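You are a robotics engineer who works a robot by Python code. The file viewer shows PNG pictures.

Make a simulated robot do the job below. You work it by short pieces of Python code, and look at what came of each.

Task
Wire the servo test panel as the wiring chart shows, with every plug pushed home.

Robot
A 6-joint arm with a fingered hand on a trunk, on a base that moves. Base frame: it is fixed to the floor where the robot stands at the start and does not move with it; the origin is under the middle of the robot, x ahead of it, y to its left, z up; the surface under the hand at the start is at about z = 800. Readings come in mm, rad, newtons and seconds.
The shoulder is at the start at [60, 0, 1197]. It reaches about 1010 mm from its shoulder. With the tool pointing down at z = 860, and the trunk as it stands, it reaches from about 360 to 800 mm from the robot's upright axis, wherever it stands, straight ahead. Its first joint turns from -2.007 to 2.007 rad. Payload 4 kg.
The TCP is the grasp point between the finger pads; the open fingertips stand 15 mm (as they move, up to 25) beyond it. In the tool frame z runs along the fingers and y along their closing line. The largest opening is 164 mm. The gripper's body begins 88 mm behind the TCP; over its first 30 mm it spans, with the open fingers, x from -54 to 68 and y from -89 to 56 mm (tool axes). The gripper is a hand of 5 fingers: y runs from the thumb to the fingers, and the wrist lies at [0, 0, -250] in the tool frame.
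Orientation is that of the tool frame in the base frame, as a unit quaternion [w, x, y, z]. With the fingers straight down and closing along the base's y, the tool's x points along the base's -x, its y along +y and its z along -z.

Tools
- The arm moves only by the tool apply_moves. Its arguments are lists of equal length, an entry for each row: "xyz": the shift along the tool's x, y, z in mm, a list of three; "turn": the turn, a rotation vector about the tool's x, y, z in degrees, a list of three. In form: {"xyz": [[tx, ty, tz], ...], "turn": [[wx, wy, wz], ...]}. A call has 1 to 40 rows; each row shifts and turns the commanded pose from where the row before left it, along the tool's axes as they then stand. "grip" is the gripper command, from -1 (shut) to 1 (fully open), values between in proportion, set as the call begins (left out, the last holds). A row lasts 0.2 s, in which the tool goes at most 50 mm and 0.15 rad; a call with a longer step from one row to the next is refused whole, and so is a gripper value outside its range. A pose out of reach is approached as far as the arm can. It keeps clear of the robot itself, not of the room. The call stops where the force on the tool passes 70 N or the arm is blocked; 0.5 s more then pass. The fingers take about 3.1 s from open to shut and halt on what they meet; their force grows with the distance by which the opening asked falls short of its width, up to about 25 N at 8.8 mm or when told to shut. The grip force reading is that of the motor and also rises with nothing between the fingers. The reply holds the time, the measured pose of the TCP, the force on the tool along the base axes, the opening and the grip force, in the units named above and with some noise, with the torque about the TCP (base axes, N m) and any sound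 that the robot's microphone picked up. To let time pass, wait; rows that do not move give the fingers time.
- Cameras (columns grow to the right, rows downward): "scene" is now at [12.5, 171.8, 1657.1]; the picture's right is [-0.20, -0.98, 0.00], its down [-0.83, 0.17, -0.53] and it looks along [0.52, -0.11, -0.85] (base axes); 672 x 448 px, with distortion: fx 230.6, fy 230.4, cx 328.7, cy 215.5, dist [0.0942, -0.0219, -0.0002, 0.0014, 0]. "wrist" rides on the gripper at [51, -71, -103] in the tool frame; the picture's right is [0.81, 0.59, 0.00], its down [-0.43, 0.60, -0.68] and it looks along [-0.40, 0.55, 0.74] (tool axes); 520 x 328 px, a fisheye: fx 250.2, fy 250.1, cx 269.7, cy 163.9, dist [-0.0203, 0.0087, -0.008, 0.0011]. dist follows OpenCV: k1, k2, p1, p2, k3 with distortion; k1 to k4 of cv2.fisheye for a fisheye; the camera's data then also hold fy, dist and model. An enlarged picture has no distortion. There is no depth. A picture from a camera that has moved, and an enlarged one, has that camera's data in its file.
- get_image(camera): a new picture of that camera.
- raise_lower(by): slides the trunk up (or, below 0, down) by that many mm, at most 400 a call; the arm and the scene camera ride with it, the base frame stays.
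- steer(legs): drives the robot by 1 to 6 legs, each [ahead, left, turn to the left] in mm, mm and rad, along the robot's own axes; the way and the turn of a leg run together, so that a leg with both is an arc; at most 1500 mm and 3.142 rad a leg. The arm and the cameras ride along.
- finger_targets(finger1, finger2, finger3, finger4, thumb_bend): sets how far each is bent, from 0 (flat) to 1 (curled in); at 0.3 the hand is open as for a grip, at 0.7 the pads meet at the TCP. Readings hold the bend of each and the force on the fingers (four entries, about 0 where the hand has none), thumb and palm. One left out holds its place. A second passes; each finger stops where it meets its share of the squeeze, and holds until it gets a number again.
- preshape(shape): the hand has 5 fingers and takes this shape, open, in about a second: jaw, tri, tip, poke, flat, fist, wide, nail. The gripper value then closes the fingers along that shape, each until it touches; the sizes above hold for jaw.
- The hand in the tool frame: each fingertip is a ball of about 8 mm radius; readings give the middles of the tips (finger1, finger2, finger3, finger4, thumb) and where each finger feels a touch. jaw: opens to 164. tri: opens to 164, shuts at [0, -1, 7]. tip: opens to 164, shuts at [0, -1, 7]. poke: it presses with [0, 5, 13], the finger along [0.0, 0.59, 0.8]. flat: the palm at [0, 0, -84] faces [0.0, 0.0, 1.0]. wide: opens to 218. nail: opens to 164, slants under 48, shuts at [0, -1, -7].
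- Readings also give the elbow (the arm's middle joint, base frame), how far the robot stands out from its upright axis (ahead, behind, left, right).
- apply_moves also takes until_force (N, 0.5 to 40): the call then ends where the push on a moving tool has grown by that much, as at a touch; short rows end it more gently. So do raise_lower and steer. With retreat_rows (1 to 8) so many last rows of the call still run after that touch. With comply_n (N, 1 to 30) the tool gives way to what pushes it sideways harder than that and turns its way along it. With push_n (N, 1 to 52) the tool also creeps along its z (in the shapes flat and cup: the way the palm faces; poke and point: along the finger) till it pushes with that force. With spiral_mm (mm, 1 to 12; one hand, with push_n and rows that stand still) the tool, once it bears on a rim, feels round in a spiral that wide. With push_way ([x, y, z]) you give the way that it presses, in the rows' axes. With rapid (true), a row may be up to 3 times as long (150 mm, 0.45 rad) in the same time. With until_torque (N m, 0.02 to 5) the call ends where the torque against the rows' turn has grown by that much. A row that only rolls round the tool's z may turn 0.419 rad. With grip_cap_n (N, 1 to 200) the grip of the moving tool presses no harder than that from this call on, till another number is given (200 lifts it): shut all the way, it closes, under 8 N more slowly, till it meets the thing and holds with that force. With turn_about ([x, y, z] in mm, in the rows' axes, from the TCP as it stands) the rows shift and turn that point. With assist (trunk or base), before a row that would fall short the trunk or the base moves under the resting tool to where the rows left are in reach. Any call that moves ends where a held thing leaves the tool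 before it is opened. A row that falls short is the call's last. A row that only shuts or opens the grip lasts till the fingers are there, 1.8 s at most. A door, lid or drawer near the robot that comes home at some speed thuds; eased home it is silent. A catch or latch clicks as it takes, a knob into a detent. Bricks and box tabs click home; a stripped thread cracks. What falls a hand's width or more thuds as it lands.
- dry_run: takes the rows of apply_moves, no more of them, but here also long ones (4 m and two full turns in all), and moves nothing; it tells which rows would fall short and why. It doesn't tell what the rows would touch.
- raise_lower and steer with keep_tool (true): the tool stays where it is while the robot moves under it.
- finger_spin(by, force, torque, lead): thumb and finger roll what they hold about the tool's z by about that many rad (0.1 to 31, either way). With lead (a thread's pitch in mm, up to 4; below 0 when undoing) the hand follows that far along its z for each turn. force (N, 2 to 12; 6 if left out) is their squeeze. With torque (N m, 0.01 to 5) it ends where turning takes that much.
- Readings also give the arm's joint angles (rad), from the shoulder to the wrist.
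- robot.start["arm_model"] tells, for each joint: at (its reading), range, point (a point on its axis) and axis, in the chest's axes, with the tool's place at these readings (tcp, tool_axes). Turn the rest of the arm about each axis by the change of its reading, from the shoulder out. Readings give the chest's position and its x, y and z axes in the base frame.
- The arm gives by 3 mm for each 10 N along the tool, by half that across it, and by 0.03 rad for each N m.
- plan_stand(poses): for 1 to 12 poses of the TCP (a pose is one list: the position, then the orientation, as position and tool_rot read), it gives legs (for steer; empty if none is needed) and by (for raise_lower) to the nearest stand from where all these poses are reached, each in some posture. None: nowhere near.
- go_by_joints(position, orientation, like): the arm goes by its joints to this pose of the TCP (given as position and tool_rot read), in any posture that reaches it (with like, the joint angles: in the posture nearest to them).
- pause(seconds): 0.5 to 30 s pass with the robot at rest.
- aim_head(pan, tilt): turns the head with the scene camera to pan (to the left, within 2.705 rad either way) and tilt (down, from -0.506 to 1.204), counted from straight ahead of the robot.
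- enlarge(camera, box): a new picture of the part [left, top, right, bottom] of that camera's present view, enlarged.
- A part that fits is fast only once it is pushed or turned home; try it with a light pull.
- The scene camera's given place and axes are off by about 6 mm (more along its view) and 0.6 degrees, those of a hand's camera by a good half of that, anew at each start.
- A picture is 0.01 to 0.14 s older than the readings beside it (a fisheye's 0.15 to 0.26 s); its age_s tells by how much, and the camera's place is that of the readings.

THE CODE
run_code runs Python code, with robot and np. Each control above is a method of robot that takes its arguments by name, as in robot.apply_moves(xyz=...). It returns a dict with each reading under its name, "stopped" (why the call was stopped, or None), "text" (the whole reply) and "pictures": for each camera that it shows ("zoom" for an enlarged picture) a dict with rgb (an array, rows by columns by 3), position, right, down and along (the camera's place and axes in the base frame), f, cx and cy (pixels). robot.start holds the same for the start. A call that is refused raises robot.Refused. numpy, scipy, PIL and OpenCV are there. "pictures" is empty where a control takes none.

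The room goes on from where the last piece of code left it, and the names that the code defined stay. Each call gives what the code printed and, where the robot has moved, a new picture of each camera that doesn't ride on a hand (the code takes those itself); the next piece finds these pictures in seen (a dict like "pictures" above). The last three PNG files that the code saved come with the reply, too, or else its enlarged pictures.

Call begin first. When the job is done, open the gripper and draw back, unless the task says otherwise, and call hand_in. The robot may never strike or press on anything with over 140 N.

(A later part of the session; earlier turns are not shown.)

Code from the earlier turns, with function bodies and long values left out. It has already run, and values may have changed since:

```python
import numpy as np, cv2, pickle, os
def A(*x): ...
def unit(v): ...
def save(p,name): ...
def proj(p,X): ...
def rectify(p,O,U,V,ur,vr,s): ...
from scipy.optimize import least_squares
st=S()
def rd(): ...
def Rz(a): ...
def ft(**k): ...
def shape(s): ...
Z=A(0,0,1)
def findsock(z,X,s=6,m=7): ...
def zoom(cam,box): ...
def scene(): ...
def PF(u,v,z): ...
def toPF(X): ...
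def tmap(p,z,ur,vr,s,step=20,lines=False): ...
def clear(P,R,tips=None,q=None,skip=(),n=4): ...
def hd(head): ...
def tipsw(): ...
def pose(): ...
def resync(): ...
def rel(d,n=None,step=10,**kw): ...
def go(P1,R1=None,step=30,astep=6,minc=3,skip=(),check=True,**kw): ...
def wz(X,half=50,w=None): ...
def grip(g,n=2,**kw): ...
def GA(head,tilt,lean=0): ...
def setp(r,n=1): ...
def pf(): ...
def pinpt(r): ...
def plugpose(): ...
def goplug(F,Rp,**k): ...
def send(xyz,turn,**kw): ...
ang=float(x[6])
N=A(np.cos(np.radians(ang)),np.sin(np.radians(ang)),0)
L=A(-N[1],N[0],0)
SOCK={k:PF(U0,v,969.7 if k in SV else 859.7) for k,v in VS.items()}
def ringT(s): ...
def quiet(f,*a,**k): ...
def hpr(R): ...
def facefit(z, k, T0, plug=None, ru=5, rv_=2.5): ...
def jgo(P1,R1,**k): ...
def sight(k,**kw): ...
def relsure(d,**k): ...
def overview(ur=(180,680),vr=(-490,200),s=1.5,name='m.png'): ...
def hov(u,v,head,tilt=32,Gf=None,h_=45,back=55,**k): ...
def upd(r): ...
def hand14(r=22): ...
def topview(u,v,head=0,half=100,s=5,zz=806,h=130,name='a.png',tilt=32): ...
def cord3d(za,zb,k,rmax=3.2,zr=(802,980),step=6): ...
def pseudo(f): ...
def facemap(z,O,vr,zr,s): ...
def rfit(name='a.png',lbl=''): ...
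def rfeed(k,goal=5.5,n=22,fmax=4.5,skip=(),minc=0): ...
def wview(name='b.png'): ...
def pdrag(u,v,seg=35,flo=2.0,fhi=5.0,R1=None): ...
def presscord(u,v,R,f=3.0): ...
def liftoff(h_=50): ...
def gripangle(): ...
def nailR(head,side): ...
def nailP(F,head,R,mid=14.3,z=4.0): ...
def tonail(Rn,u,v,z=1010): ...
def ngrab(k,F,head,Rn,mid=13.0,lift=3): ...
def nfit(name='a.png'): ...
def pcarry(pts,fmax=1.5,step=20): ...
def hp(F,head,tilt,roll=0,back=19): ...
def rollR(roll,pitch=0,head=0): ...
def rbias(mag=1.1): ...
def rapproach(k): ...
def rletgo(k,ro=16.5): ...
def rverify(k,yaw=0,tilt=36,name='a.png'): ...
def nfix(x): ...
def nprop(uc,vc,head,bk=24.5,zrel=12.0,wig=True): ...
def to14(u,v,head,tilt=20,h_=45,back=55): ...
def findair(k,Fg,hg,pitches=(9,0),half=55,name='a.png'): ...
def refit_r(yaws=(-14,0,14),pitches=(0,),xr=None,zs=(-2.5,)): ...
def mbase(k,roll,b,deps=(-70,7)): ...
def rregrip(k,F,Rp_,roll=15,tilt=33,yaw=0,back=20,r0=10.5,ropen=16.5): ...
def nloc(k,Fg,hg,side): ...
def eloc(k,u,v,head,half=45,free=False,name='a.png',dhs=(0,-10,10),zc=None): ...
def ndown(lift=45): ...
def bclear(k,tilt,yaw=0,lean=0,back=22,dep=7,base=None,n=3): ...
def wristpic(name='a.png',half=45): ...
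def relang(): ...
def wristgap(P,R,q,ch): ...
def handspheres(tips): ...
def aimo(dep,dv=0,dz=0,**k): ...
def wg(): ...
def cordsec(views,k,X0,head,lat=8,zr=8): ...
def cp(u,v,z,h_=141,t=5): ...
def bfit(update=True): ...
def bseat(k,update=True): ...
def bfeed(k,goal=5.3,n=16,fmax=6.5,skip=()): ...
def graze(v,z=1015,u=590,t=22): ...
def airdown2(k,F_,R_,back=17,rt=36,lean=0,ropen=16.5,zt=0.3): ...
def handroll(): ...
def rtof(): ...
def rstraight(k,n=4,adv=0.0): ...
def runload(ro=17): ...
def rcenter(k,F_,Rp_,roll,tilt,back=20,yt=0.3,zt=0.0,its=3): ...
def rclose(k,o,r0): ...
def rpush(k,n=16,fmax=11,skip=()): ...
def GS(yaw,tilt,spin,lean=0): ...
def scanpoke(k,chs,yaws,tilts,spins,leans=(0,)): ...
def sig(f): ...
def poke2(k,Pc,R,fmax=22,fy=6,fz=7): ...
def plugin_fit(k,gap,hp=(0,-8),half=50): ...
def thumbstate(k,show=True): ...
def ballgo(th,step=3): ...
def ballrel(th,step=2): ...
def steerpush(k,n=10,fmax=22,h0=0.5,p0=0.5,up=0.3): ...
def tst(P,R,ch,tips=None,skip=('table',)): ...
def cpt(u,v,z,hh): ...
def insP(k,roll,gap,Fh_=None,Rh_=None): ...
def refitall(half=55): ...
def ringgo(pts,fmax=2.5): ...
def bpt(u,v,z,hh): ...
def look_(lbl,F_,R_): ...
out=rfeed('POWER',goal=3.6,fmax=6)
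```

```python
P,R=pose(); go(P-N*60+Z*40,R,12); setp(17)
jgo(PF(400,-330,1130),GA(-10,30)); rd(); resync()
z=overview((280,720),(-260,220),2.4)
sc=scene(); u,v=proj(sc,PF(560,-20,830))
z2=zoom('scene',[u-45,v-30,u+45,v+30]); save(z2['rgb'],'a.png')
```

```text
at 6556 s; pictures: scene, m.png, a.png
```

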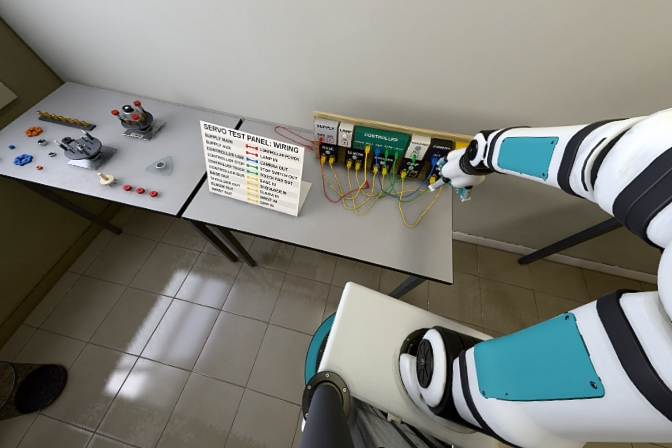

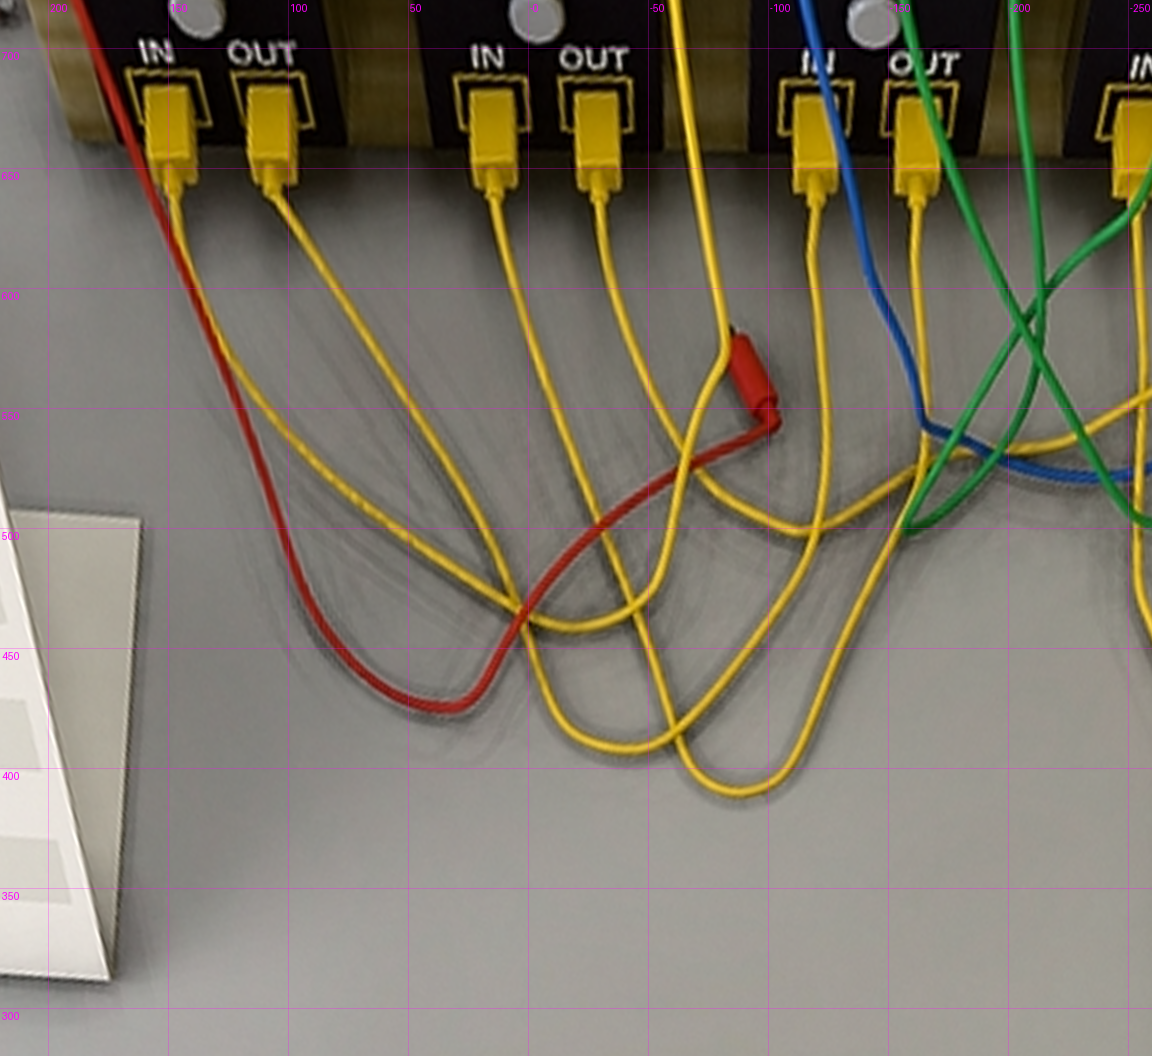

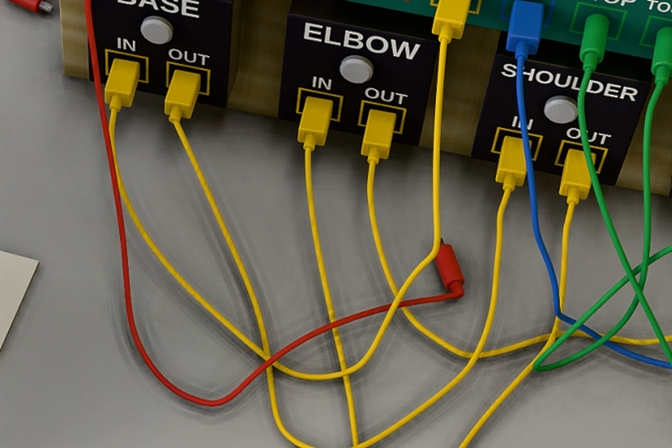

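```python
zf=st.z; Ff,Rf=None,None
Tf=st.T.copy(); Fhf,Rhf=st.Fh.copy(),st.Rh.copy()
print(zf.keys(), toPF(zf['position']), zf['f'])
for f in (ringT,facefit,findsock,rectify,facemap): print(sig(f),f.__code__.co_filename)
print(pseudo(facemap)); print(pseudo(findsock)[:1200])
fv=[]
for (k,dv) in (('POWER',0),('POWER',-70),('AUX',-40)):
    R=GA(0,62); P=SOCK[k]+L*(dv+40)-N*120-Z*25-R@pinpt(15)
    jgo(P,R); rd(); resync()
    fv.append(wz(SOCK[k]+L*(20 if k=='AUX' else 0),70))
save(np.hstack([cv2.resize(v['rgb'],(430,430)) for v in fv]),'a.png')
```

```text
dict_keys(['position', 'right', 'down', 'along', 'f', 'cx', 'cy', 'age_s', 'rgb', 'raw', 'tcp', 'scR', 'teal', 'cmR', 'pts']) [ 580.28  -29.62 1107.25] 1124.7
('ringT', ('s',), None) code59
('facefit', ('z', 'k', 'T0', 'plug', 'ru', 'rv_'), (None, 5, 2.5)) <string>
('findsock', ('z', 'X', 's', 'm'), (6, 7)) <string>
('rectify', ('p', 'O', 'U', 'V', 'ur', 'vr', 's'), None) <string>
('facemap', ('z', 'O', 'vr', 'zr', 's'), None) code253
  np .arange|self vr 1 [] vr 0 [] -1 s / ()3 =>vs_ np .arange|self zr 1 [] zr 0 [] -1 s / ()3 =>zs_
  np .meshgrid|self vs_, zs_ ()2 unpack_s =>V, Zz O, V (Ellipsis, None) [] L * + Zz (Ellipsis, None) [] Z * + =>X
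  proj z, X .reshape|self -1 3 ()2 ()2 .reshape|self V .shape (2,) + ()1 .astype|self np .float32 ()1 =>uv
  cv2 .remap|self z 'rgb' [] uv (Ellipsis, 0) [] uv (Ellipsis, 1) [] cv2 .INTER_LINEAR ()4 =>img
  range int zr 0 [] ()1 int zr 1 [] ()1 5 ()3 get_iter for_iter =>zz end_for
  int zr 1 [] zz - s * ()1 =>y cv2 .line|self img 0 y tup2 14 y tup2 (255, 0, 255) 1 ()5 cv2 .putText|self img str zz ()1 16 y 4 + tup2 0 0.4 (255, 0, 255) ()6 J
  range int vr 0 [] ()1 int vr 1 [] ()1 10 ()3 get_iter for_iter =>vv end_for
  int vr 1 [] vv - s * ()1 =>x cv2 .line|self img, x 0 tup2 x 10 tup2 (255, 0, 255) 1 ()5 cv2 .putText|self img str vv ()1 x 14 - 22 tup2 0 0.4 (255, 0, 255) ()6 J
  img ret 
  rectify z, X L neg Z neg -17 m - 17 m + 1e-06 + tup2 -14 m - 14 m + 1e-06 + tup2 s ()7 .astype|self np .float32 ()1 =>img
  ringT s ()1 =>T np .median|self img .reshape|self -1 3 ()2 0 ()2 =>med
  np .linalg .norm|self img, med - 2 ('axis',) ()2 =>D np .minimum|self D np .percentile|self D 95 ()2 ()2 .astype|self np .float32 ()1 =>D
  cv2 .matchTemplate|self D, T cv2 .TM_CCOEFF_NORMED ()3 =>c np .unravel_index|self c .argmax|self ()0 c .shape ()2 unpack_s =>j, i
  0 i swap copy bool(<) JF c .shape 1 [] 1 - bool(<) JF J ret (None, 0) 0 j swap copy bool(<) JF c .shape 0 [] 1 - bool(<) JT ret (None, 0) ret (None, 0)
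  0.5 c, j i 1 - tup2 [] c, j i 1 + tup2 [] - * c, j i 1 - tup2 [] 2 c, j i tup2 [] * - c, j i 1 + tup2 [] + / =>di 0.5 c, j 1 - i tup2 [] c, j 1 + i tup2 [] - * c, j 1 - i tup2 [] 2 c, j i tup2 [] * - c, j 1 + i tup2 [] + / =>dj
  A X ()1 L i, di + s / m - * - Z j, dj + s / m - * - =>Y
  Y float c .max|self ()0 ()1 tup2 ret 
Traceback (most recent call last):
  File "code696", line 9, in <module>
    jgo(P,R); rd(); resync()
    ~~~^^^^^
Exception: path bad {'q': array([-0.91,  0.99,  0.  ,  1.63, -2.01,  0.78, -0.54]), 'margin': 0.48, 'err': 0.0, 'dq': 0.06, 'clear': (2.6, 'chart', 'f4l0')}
at 6562 s; pictures: scene, 13987_zoom.png, 13993_zoom.png
```

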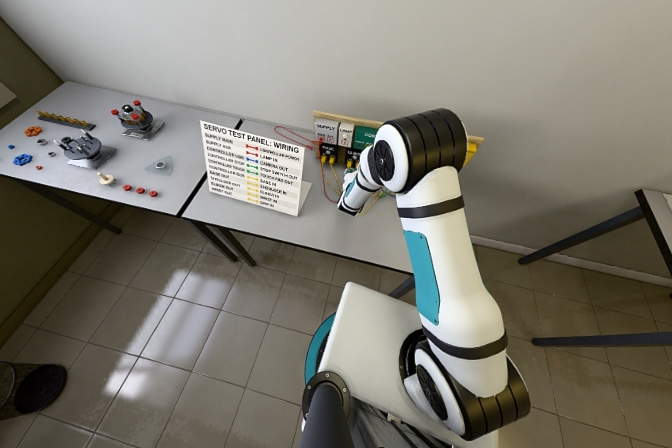

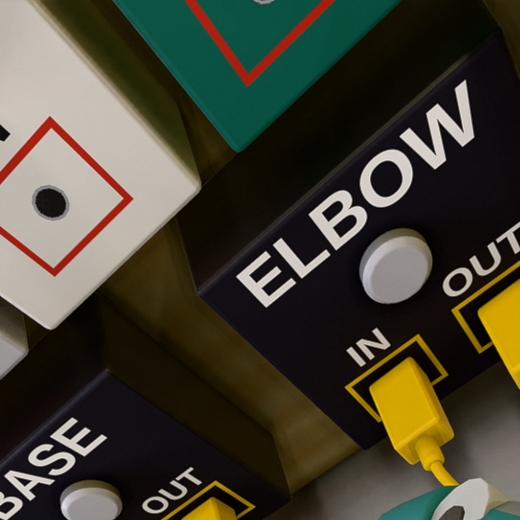

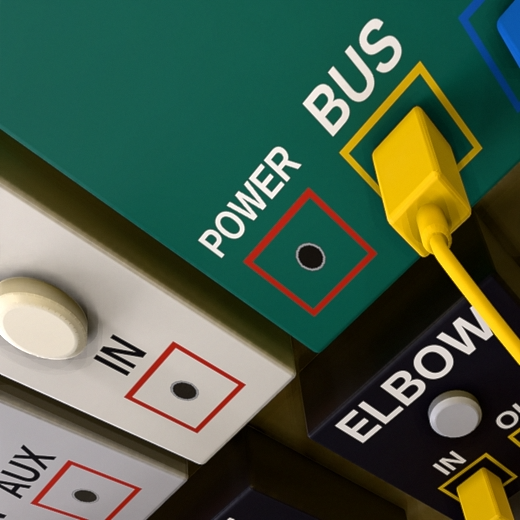

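```python
from scipy.optimize import minimize
zt_=fv[1]
ob=[]
for k in ('POWER','LAMP','AUX'):
    Y,c=findsock(zt_,SOCK[k],m=5); print(k,None if Y is None else np.round(toPF(Y-SOCK[k]),2),round(c,2))
    if Y is not None and c>0.5: ob.append((k,unit(Y-zt_['position'])))
def f_(d): return np.concatenate([np.cross(SOCK[k]+PF(*d)-zt_['position'],r_) for k,r_ in ob]+[0.05*A(d)])
s_=least_squares(f_,np.zeros(3)); dT=s_.x; print('template offset',np.round(dT,2),np.abs(s_.fun[:-3]).max())
def facesamp(z,O,V,Zz):
    X=O+V[...,None]*L+Zz[...,None]*Z
    uv=proj(z,X).astype(np.float32)
    return cv2.remap(z['rgb'],uv[...,0],uv[...,1],cv2.INTER_LINEAR,borderValue=0).astype(np.float32)
V,Zz=np.meshgrid(np.arange(22,-26,-0.1),np.arange(28,-16,-0.1))
Tm=facesamp(zt_,SOCK['POWER']+PF(*dT),V,Zz)
If=facesamp(zf,Tf,V,Zz)
save(np.hstack([Tm,If]).astype(np.uint8),'a.png')
red=lambda I: I[...,0]-I[...,1]
pr=red(Tm)[int((28-6)/0.1):int((28+6)/0.1)].mean(0); 
def peaks(p,xs):
    w=np.clip(p-0.5*(p.max()+np.median(p)),0,None); m=len(p)//2
    return (xs[:m]@w[:m]/w[:m].sum(), xs[m:]@w[m:]/w[m:].sum())
sel=np.abs(V[0])<18
print('frame v',peaks(pr[sel],V[0][sel]))
pz=red(Tm)[:,np.abs(V[0])<8].mean(1); sel2=np.abs(Zz[:,0])<15
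print('frame z',peaks(pz[sel2],Zz[:,0][sel2]))
pr2=red(If)[int((28-5)/0.1):int((28+5)/0.1)].mean(0); print('fail frame v',peaks(pr2[sel],V[0][sel]))
pz2=red(If)[:,np.abs(V[0])<8].mean(1); print('fail frame z',peaks(pz2[sel2],Zz[:,0][sel2]))
```

```text
POWER [-0.   -0.86  0.48] 0.89
LAMP [ 0.   -1.15  0.45] 0.83
AUX [ 0.   -1.38  0.43] 0.54
template offset [ 0.79 -0.53  0.09] 0.019618797697674495
frame v (np.float64(13.22638016836497), np.float64(-13.227920417389294))
frame z (np.float64(10.771281826264422), np.float64(-10.707859084687438))
fail frame v (np.float64(12.621924921963311), np.float64(-14.461548861014835))
fail frame z (np.float64(7.459909621272493), np.float64(-14.44144727152087))
at 6562 s; pictures: a.png
```

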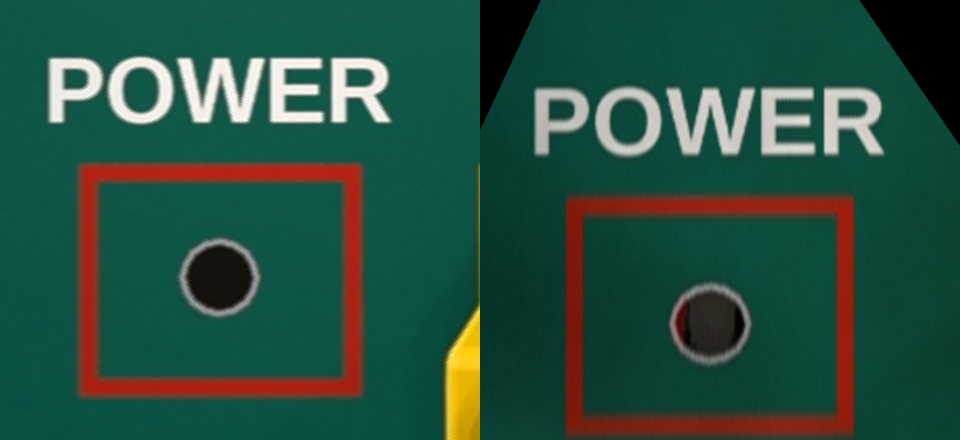

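```python
views=[]
for (u,v,zz,h_,t_) in ((410,-20,905,0,22),(410,50,905,10,22),(380,10,885,15,50)):
    R=GA(h_,t_); P=PF(u,v,zz)-R@pinpt(15)
    jgo(P,R); rd(); resync()
    views.append(wz(PF(510,80,860),130))
for a_,b_ in ((2,1),(2,0)):
    X=cord3d(views[a_],views[b_],'R',step=14)
    X=X[(X[:,0]<600)&(X[:,1]<150)]
    X=X[np.argsort(-X[:,1])]
    print(np.round(X[::2]).astype(int).tolist())
save(np.hstack([cv2.resize(v['rgb'],(430,430)) for v in views]),'a.png')
```

```text
[[569, 141, 924], [560, 132, 934], [549, 128, 906], [551, 127, 916], [543, 125, 895], [543, 124, 899], [524, 120, 846], [523, 114, 861], [524, 112, 878], [468, 86, 816], [466, 80, 833], [464, 74, 848], [464, 70, 862], [444, 65, 802], [462, 63, 878], [427, 33, 808], [442, 20, 968]]
[[579, 142, 960], [573, 139, 956], [568, 137, 944], [566, 136, 941], [550, 128, 914], [543, 123, 908], [535, 119, 894], [532, 117, 888], [523, 111, 880], [515, 107, 868], [509, 104, 860], [500, 100, 846], [494, 97, 838], [488, 96, 829], [481, 93, 822], [522, 88, 929], [463, 83, 810], [450, 72, 804], [503, 65, 929], [426, 26, 812], [472, -27, 838]]
at 6570 s; pictures: scene, a.png
```

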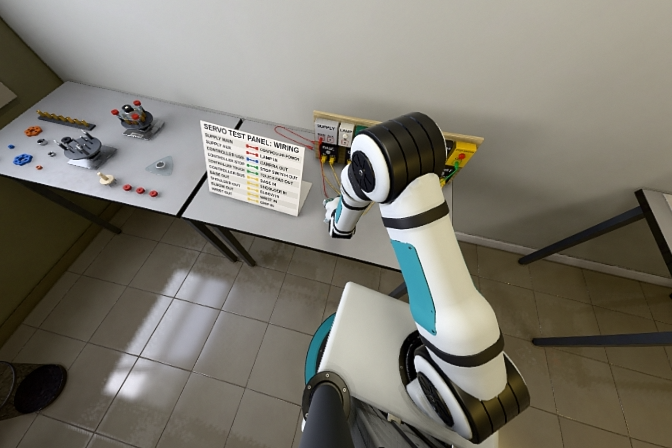

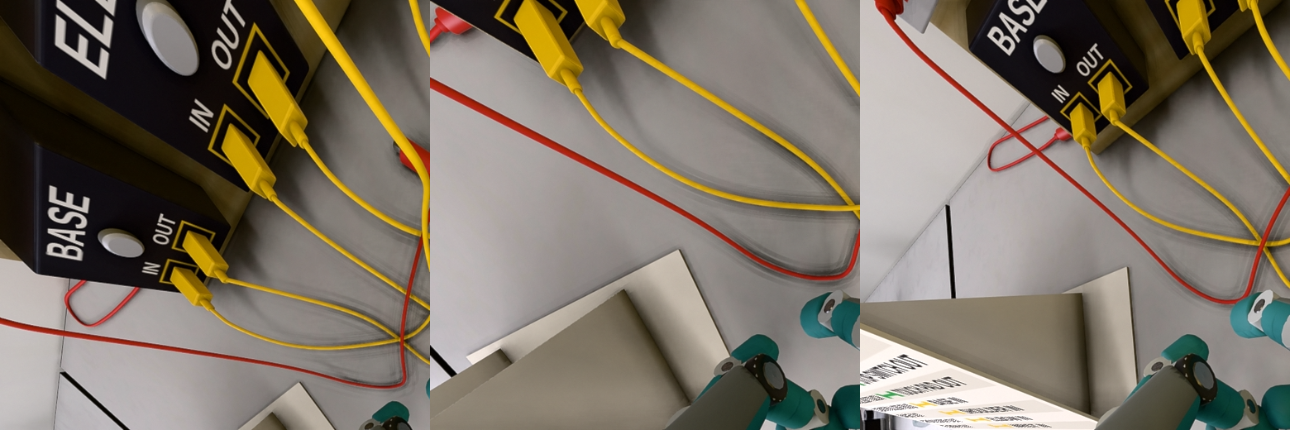

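```python
Rc=GA(38,28); Gc=PF(523,111,860); Pc_=Gc-Rc@pinpt(10)
print(clear(Pc_,Rc))
go(pose()[0]+Z*50-L*40,pose()[1]); setp(20)
Pa=Pc_+Z*35-hd(30)*45
jgo(Pa-L*25,Rc); go(Pa,Rc)
go(Pc_+Z*25-hd(28)*15,Rc,10); go(Pc_,Rc,6); rd()
setp(6.0); rd(); print(st.r['mean force'],pf())
z=wz(Gc,90); save(z['rgb'],'a.png')
print(ringgo([(495,90,864,45,26),(465,70,866,52,24),(440,55,866,58,22),(415,42,866,64,20),(390,30,868,68,20),(372,22,872,70,20)],fmax=1.3))
wview('b.png')
```

```text
[(42.7, 'plugBO', 'f1l1'), (43.1, 'lamp', 'cam'), (46.3, 'upper', 'cam'), (49.6, 'chart', 'palm')]
[0.22, 0.01, -0.22] (0.1, 0.1)
(495, 90, 864) [0.  0.1 0. ] (0.1, 0.0) [0.5 0.3 2.5]
(465, 70, 866) [ 0.3  0.5 -0.3] (0.0, 0.0) [0.6 0.3 2.2]
(440, 55, 866) [-0.1  0.1  0.2] (0.0, 0.0) [0.6 0.3 2. ]
(415, 42, 866) [-0.1 -0.2 -0.1] (0.0, 0.0) [0.6 0.3 1.9]
(390, 30, 868) [ 0.1  0.2 -0.3] (0.0, 0.1) [0.7 0.3 1.8]
(372, 22, 872) [0.6 0.1 0.4] (0.0, 0.1) [0.8 0.3 1.6]
True
at 6601 s; pictures: scene, a.png, b.png
```

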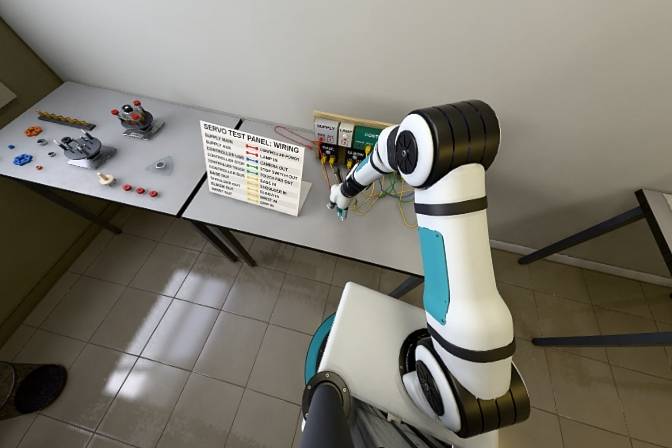

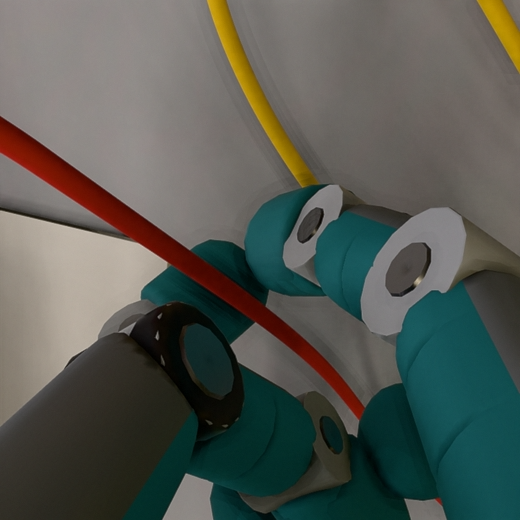

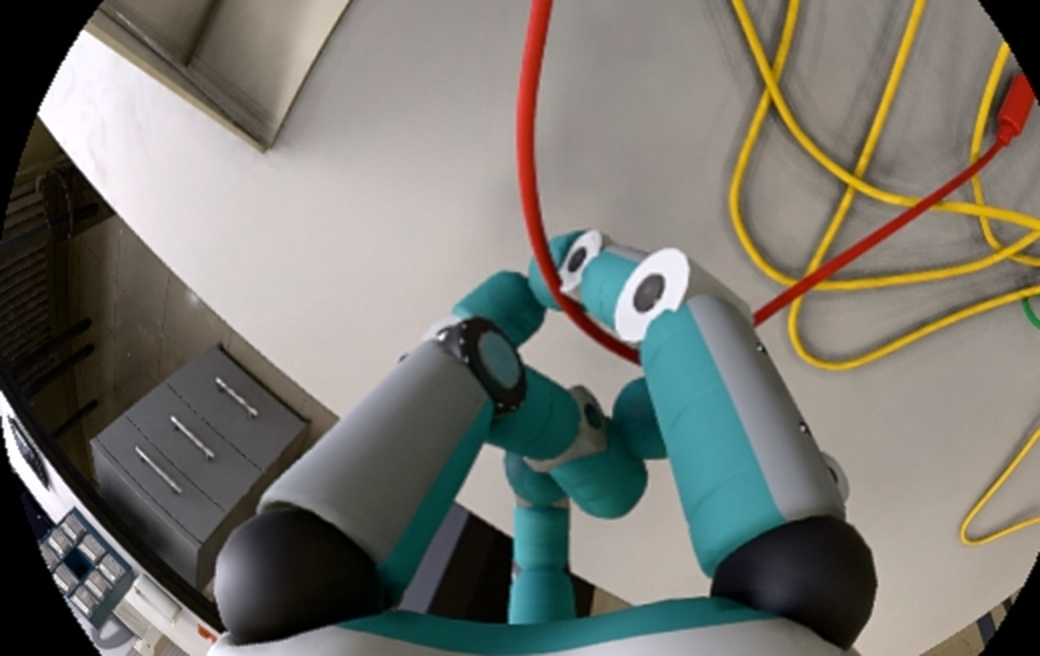

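```python
ok=ringgo([(366,18,905,70,20),(360,14,940,70,20),(355,10,975,70,20),(350,8,1010,70,20),(350,6,1045,70,20)],fmax=1.8)
wview('b.png')
sc=scene(); u,v=proj(sc,PF(380,-20,880)); save(zoom('scene',[u-55,v-40,u+55,v+40])['rgb'],'a.png')
```

```text
(366, 18, 905) [0.1 0.5 0.3] (0.1, 0.0) [0.7 0.4 1.7]
(360, 14, 940) [ 0.7  0.  -0.2] (0.0, 0.0) [0.7 0.4 1.8]
(355, 10, 975) [ 1.9  0.9 -0.6] (0.1, 0.1) [0.6 0.4 1.9]
at 6608 s; pictures: scene, b.png, a.png
```

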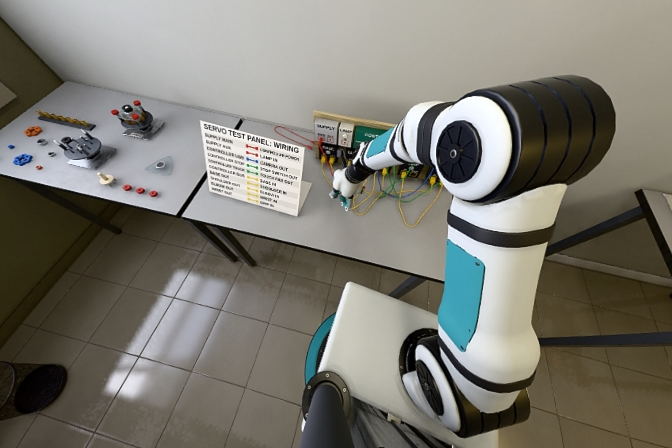

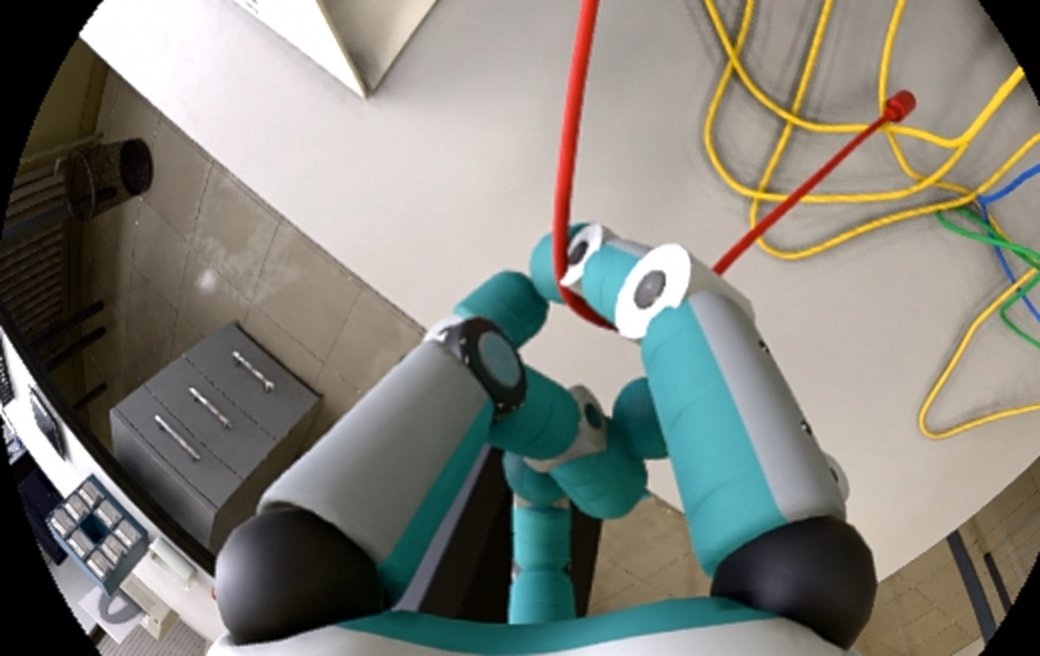

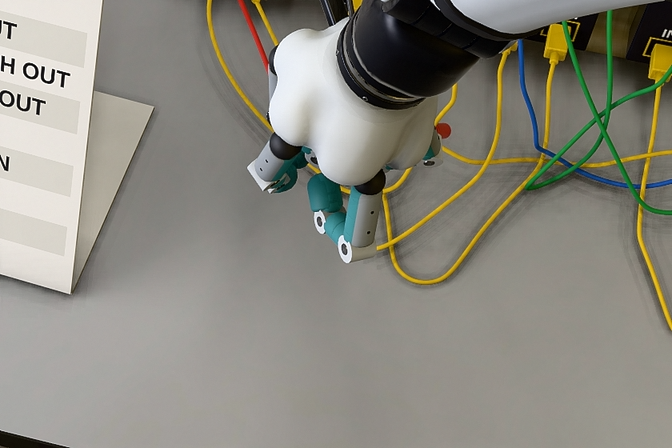

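```python
ok=ringgo([(368,18,1000,70,20),(374,20,1035,70,20),(384,24,1070,70,20)],fmax=2.0)
wview('b.png')
if ok:
    rd(); rd()
    ok=ringgo([(372,26,1050,70,20),(364,30,1025,70,20),(372,42,995,68,20),(385,55,960,64,20),(398,64,925,58,20),(410,70,890,52,20),(420,72,860,46,20),(428,74,835,42,20)],fmax=2.0)
if ok:
    setp(22); rd()
    P,R=pose(); quiet(go,P+Z*35-N*8,R,6); P,R=pose(); go(P+Z*70-N*40-L*50,R,15); rd(); resync()
    jgo(PF(330,-330,1100),GA(0,30)); rd(); resync()
    z=overview((200,620),(-260,200),2.4)
```

```text
(368, 18, 1000) [-0.2 -0.  -0.2] (0.0, 0.0) [0.5 0.5 2. ]
(374, 20, 1035) [0.3 0.2 0.1] (0.1, 0.1) [0.4 0.6 2. ]
(384, 24, 1070) [-0.1  0.2 -0.1] (0.0, 0.0) [0.4 0.7 2.1]
(372, 26, 1050) [ 0.1  0.2 -0.5] (0.0, 0.0) [0.4 0.6 2.1]
(364, 30, 1025) [-0.2  0.5  0.1] (0.0, 0.1) [0.4 0.5 2.1]
(372, 42, 995) [-0.   0.  -0.4] (0.0, 0.0) [0.5 0.5 2.1]
(385, 55, 960) [-0.2 -0.2 -0. ] (0.0, 0.1) [0.5 0.4 2.1]
(398, 64, 925) [ 0.1 -0.5  0.1] (0.0, 0.0) [0.5 0.4 2.3]
(410, 70, 890) [-0.3 -0.4  0.2] (0.0, 0.1) [0.4 0.3 2.4]
(420, 72, 860) [-0.4  0.  -0. ] (0.0, 0.1) [0.3 0.2 2.6]
(428, 74, 835) [-0.2 -0.1  0. ] (0.0, 0.0) [0.2 0.2 2.8]
at 6646 s; pictures: scene, b.png, m.png
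```

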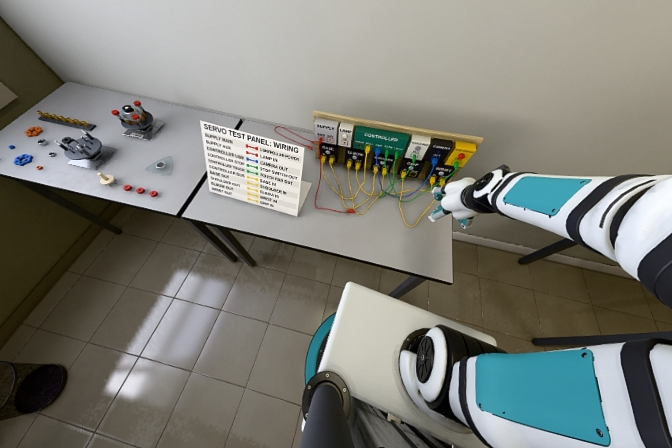

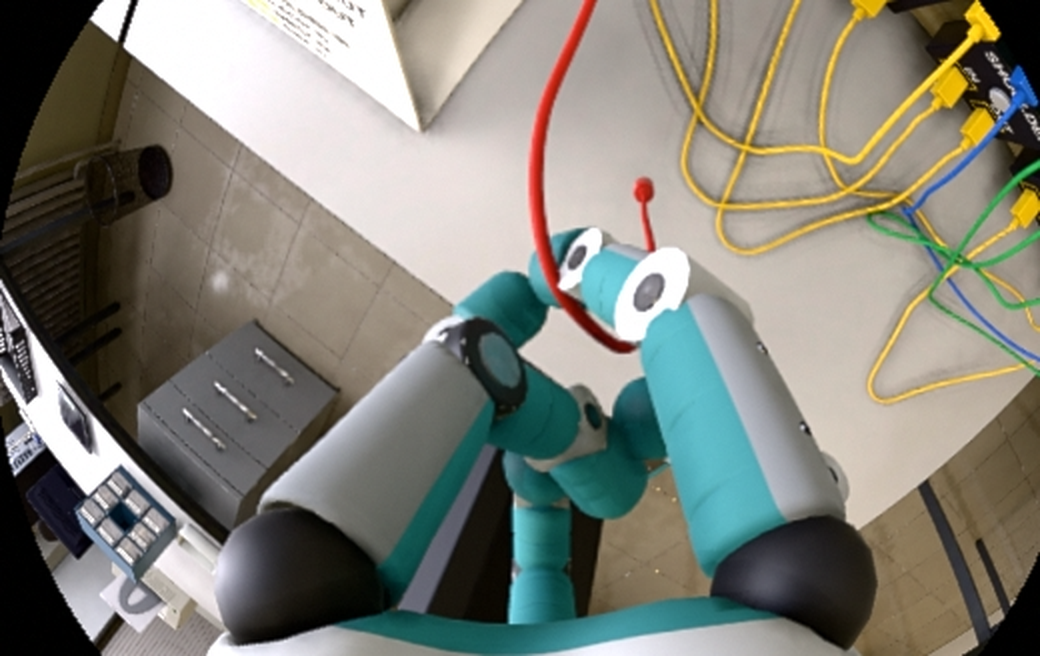

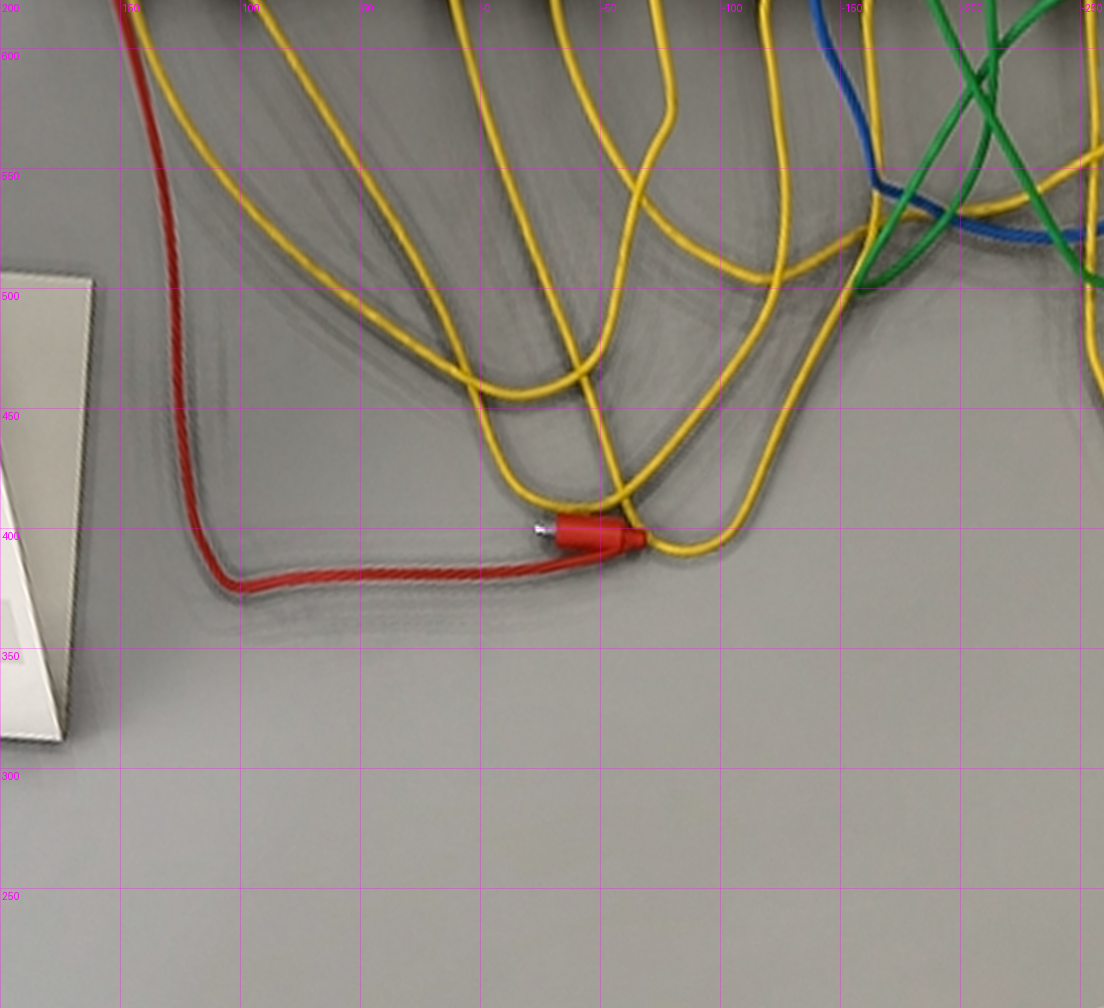

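```python
setp(17)
z=topview(385,-30,0,80,6,802,110,'a.png',20)
save(tmap(z,802,(330,450),(-110,50),6,10,True),'m.png')
Rd=GA(85,20); jgo(PF(375,-50,880)-Rd@pinpt(9),Rd); rd(); resync()
z2=wz(PF(385,-10,802),100)
Xc=cordsec([z,z2],'R',PF(385,-3,806),90,10,8); print(Xc)
if Xc[1]>1.2:
    presscord(Xc[0][0],Xc[0][1],Rd,4.0)
    pdrag(315,-25,seg=14,flo=3.5,fhi=7.5)
    liftoff(55)
    z=topview(350,-50,0,80,6,802,120,'a.png',20)
    save(tmap(z,802,(290,450),(-130,30),6,10,True),'a.png')
```

```text
(array([377.  ,  -3.  , 810.25]), 1.81)
press 4 [np.float64(9.0), np.float64(10.1)] [-0.97, -0.43, 3.69] (2.4, 0.1) [[7.4, 2.3, 13.3], None, None, None, None]
[315.  -25.  806.7] [ 1.2 -0.1  6. ](5.1, 2.9) [1.1 0.4 5.8](3.2, 2.9) [1.9 1.3 7.2](5.3, 2.8) [1.7 0.9 5.8](4.5, 1.9) [2.6 0.6 8.6](6.7, 2.8)
at 6705 s; pictures: scene, m.png, a.png
```

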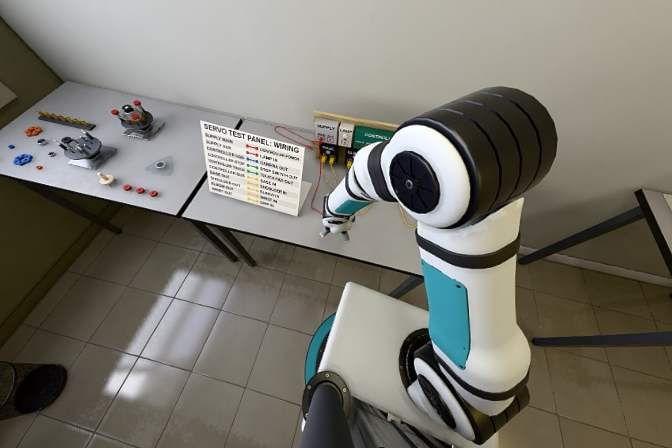

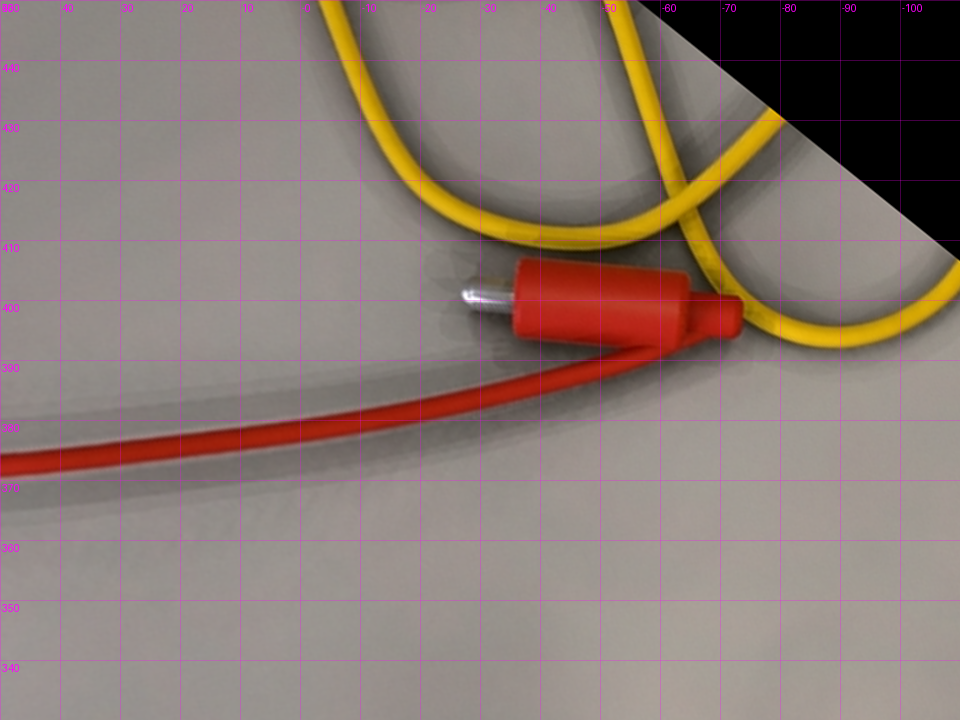

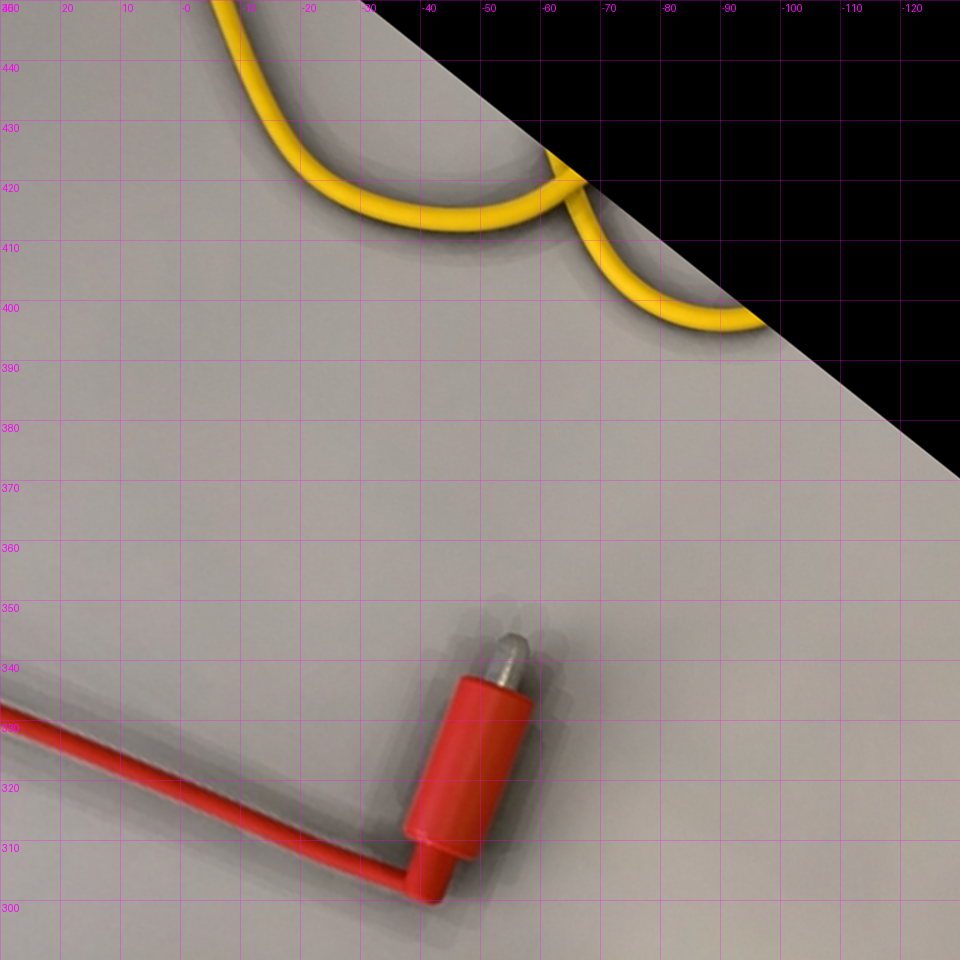

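```python
Fg=PF(335,-52,806.3); hg=-20
Rn=nailR(hg,-1)
print(tst(nailP(Fg,hg,Rn),Rn,st.r['chest position']))
jgo(nailP(Fg,hg,Rn)+Z*130,Rn); shape('nail'); grip(-0.72); rd(); resync()
F,h,n=nloc('R',Fg,hg,-1)
Rn=nailR(h,-1)
ok=ngrab('R',F,h,Rn,mid=12.0)
print(ok); nfit(None); e=hpr(plugpose()[1])
st.Rh=Rn.T@Rz(ang+e[0])
if ok:
    pcarry([(370,-70,850,-10),(412.5,-90,845,0)])
    nfit(None); e=hpr(plugpose()[1]); st.Rh=pose()[1].T@Rz(ang+e[0])
    goplug(PF(412.5,-90,828),Rz(ang),step=8)
    F0=nprop(396.5,-90,0,bk=16,wig=False)
    rel(Z*45,step=20); hand14(17)
    hov(*toPF(F0)[:2],0,tilt=28)
    F1,R1=findair('R',F0-Z*5,0,pitches=(11,0,-15))
```

```text
(0.57, [0.0, 0.4, 2.4], (142.1, 'chart', 'cam'))
nloc [334.  -53.1 806.3] [-20.7   0.2] 235 0.015
nail None [np.float64(11.2), np.float64(7.5), np.float64(7.4), np.float64(11.1), np.float64(8.0)] 11.2 [0.1, 3.1, 3.1, 0.1, 5.5, 0.0] [None, [7.1, 6.4, -8.1], [-6.4, 6.0, -8.0], None, [-0.1, -8.1, -6.8]]
True
nfit [ 9.5 -0.4 -4.2] [-21.7   2.2] 75 0.03
(370, -70, 850, -10)  [-0.   0.1  0.2] [3.2, 3.1, 5.3] [0.5 2.2]
(412.5, -90, 845, 0)  [ 0.1 -0.1 -0.5] [3.2, 3.0, 5.4] [0.6 1.9]
nfit [ 9.5 -0.3 -4.1] [-0.3  2.4] 74 0.02
None [412.3 -90.4 811.5] [0.09, 0.18, 0.59] [0.1, 3.2, 3.1, 0.3, 5.4, 0.0]
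air [415.8 -89.9 804.3] [-3.2 10.8] 217 0.027
at 6760 s; pictures: scene, b.png, a.png
```

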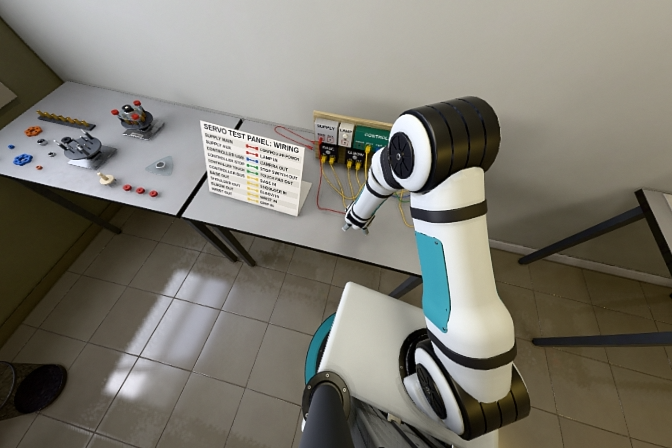

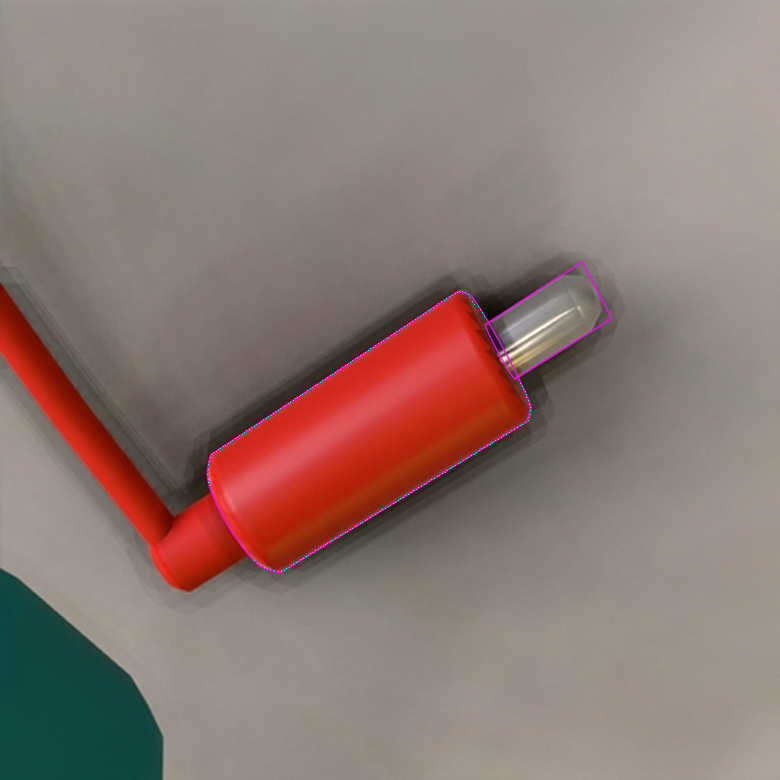

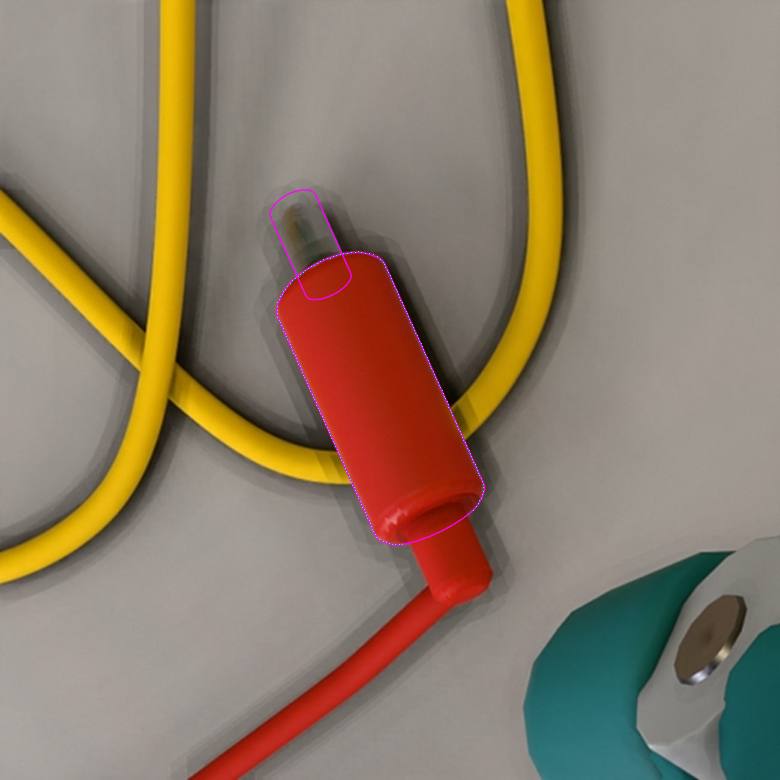

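```python
o=airdown2('R',F1,R1,back=19.5,rt=37,lean=0,ropen=17,zt=0.0)
print([np.round(toPF(t),1) for t in tipsw()][::3], st.r['fingertips'][::3])
setp(14.3); o=look_('14.3',*o)
setp(11.4); o=look_('11.4',*o)
if min(pf())>1.2:
    quiet(relsure,Z*5,n=2,filt=0); o=look_('up',o[0]+Z*3.5,o[1])
```

```text
pre [19.8 -0.1 -5.6] [-3.2 11. ] 236 (0.0, 0.0) [-0.47, 0.1, 0.16]
pre [20.2  0.4 -0.1] [-3.2 10.7] 295 (0.0, 0.0) [-0.12, 0.25, 1.18]
pre [19.3  0.6  0.2] [-3.2 10.6] 294 (0.0, 0.0) [-0.64, -0.38, 2.21]
[array([ 396.6, -106.4,  811.2]), array([399. , -71. , 809.7])] [[17.1, -5.9, 5.9], [-18.4, -5.5, 7.5]]
14.3 [414.2 -90.4 805.5] [-6.8  8.9] G [18.2  1.  -1.1] tips [17.4  1.1 -2. ] 182 (0.4, 1.5) [-1.0, -76.0] [0.27, -0.26, 2.89] [13.8, -4.5, 6.9] [-13.5, -5.7, 6.5]
11.4 [413.4 -89.9 805. ] [-1.3  7.9] G [17.5 -0.2 -2.1] tips [18.1  0.3 -2.2] 155 (4.1, 3.4) [-30.0, -13.0] [0.66, -0.18, 5.17] [13.1, -3.9, 6.7] [-12.1, -3.2, 6.4]
up [411.9 -92.3 809.1] [-7.6  9.6] G [16.4 -0.9 -2.7] tips [18.   0.8 -2.7] 170 (3.3, 3.0) [-15.0, -12.0] [0.34, 0.02, -0.25] [14.4, -2.2, 6.3] [-11.3, -3.1, 5.7]
at 6772 s; pictures: scene, a.png
```

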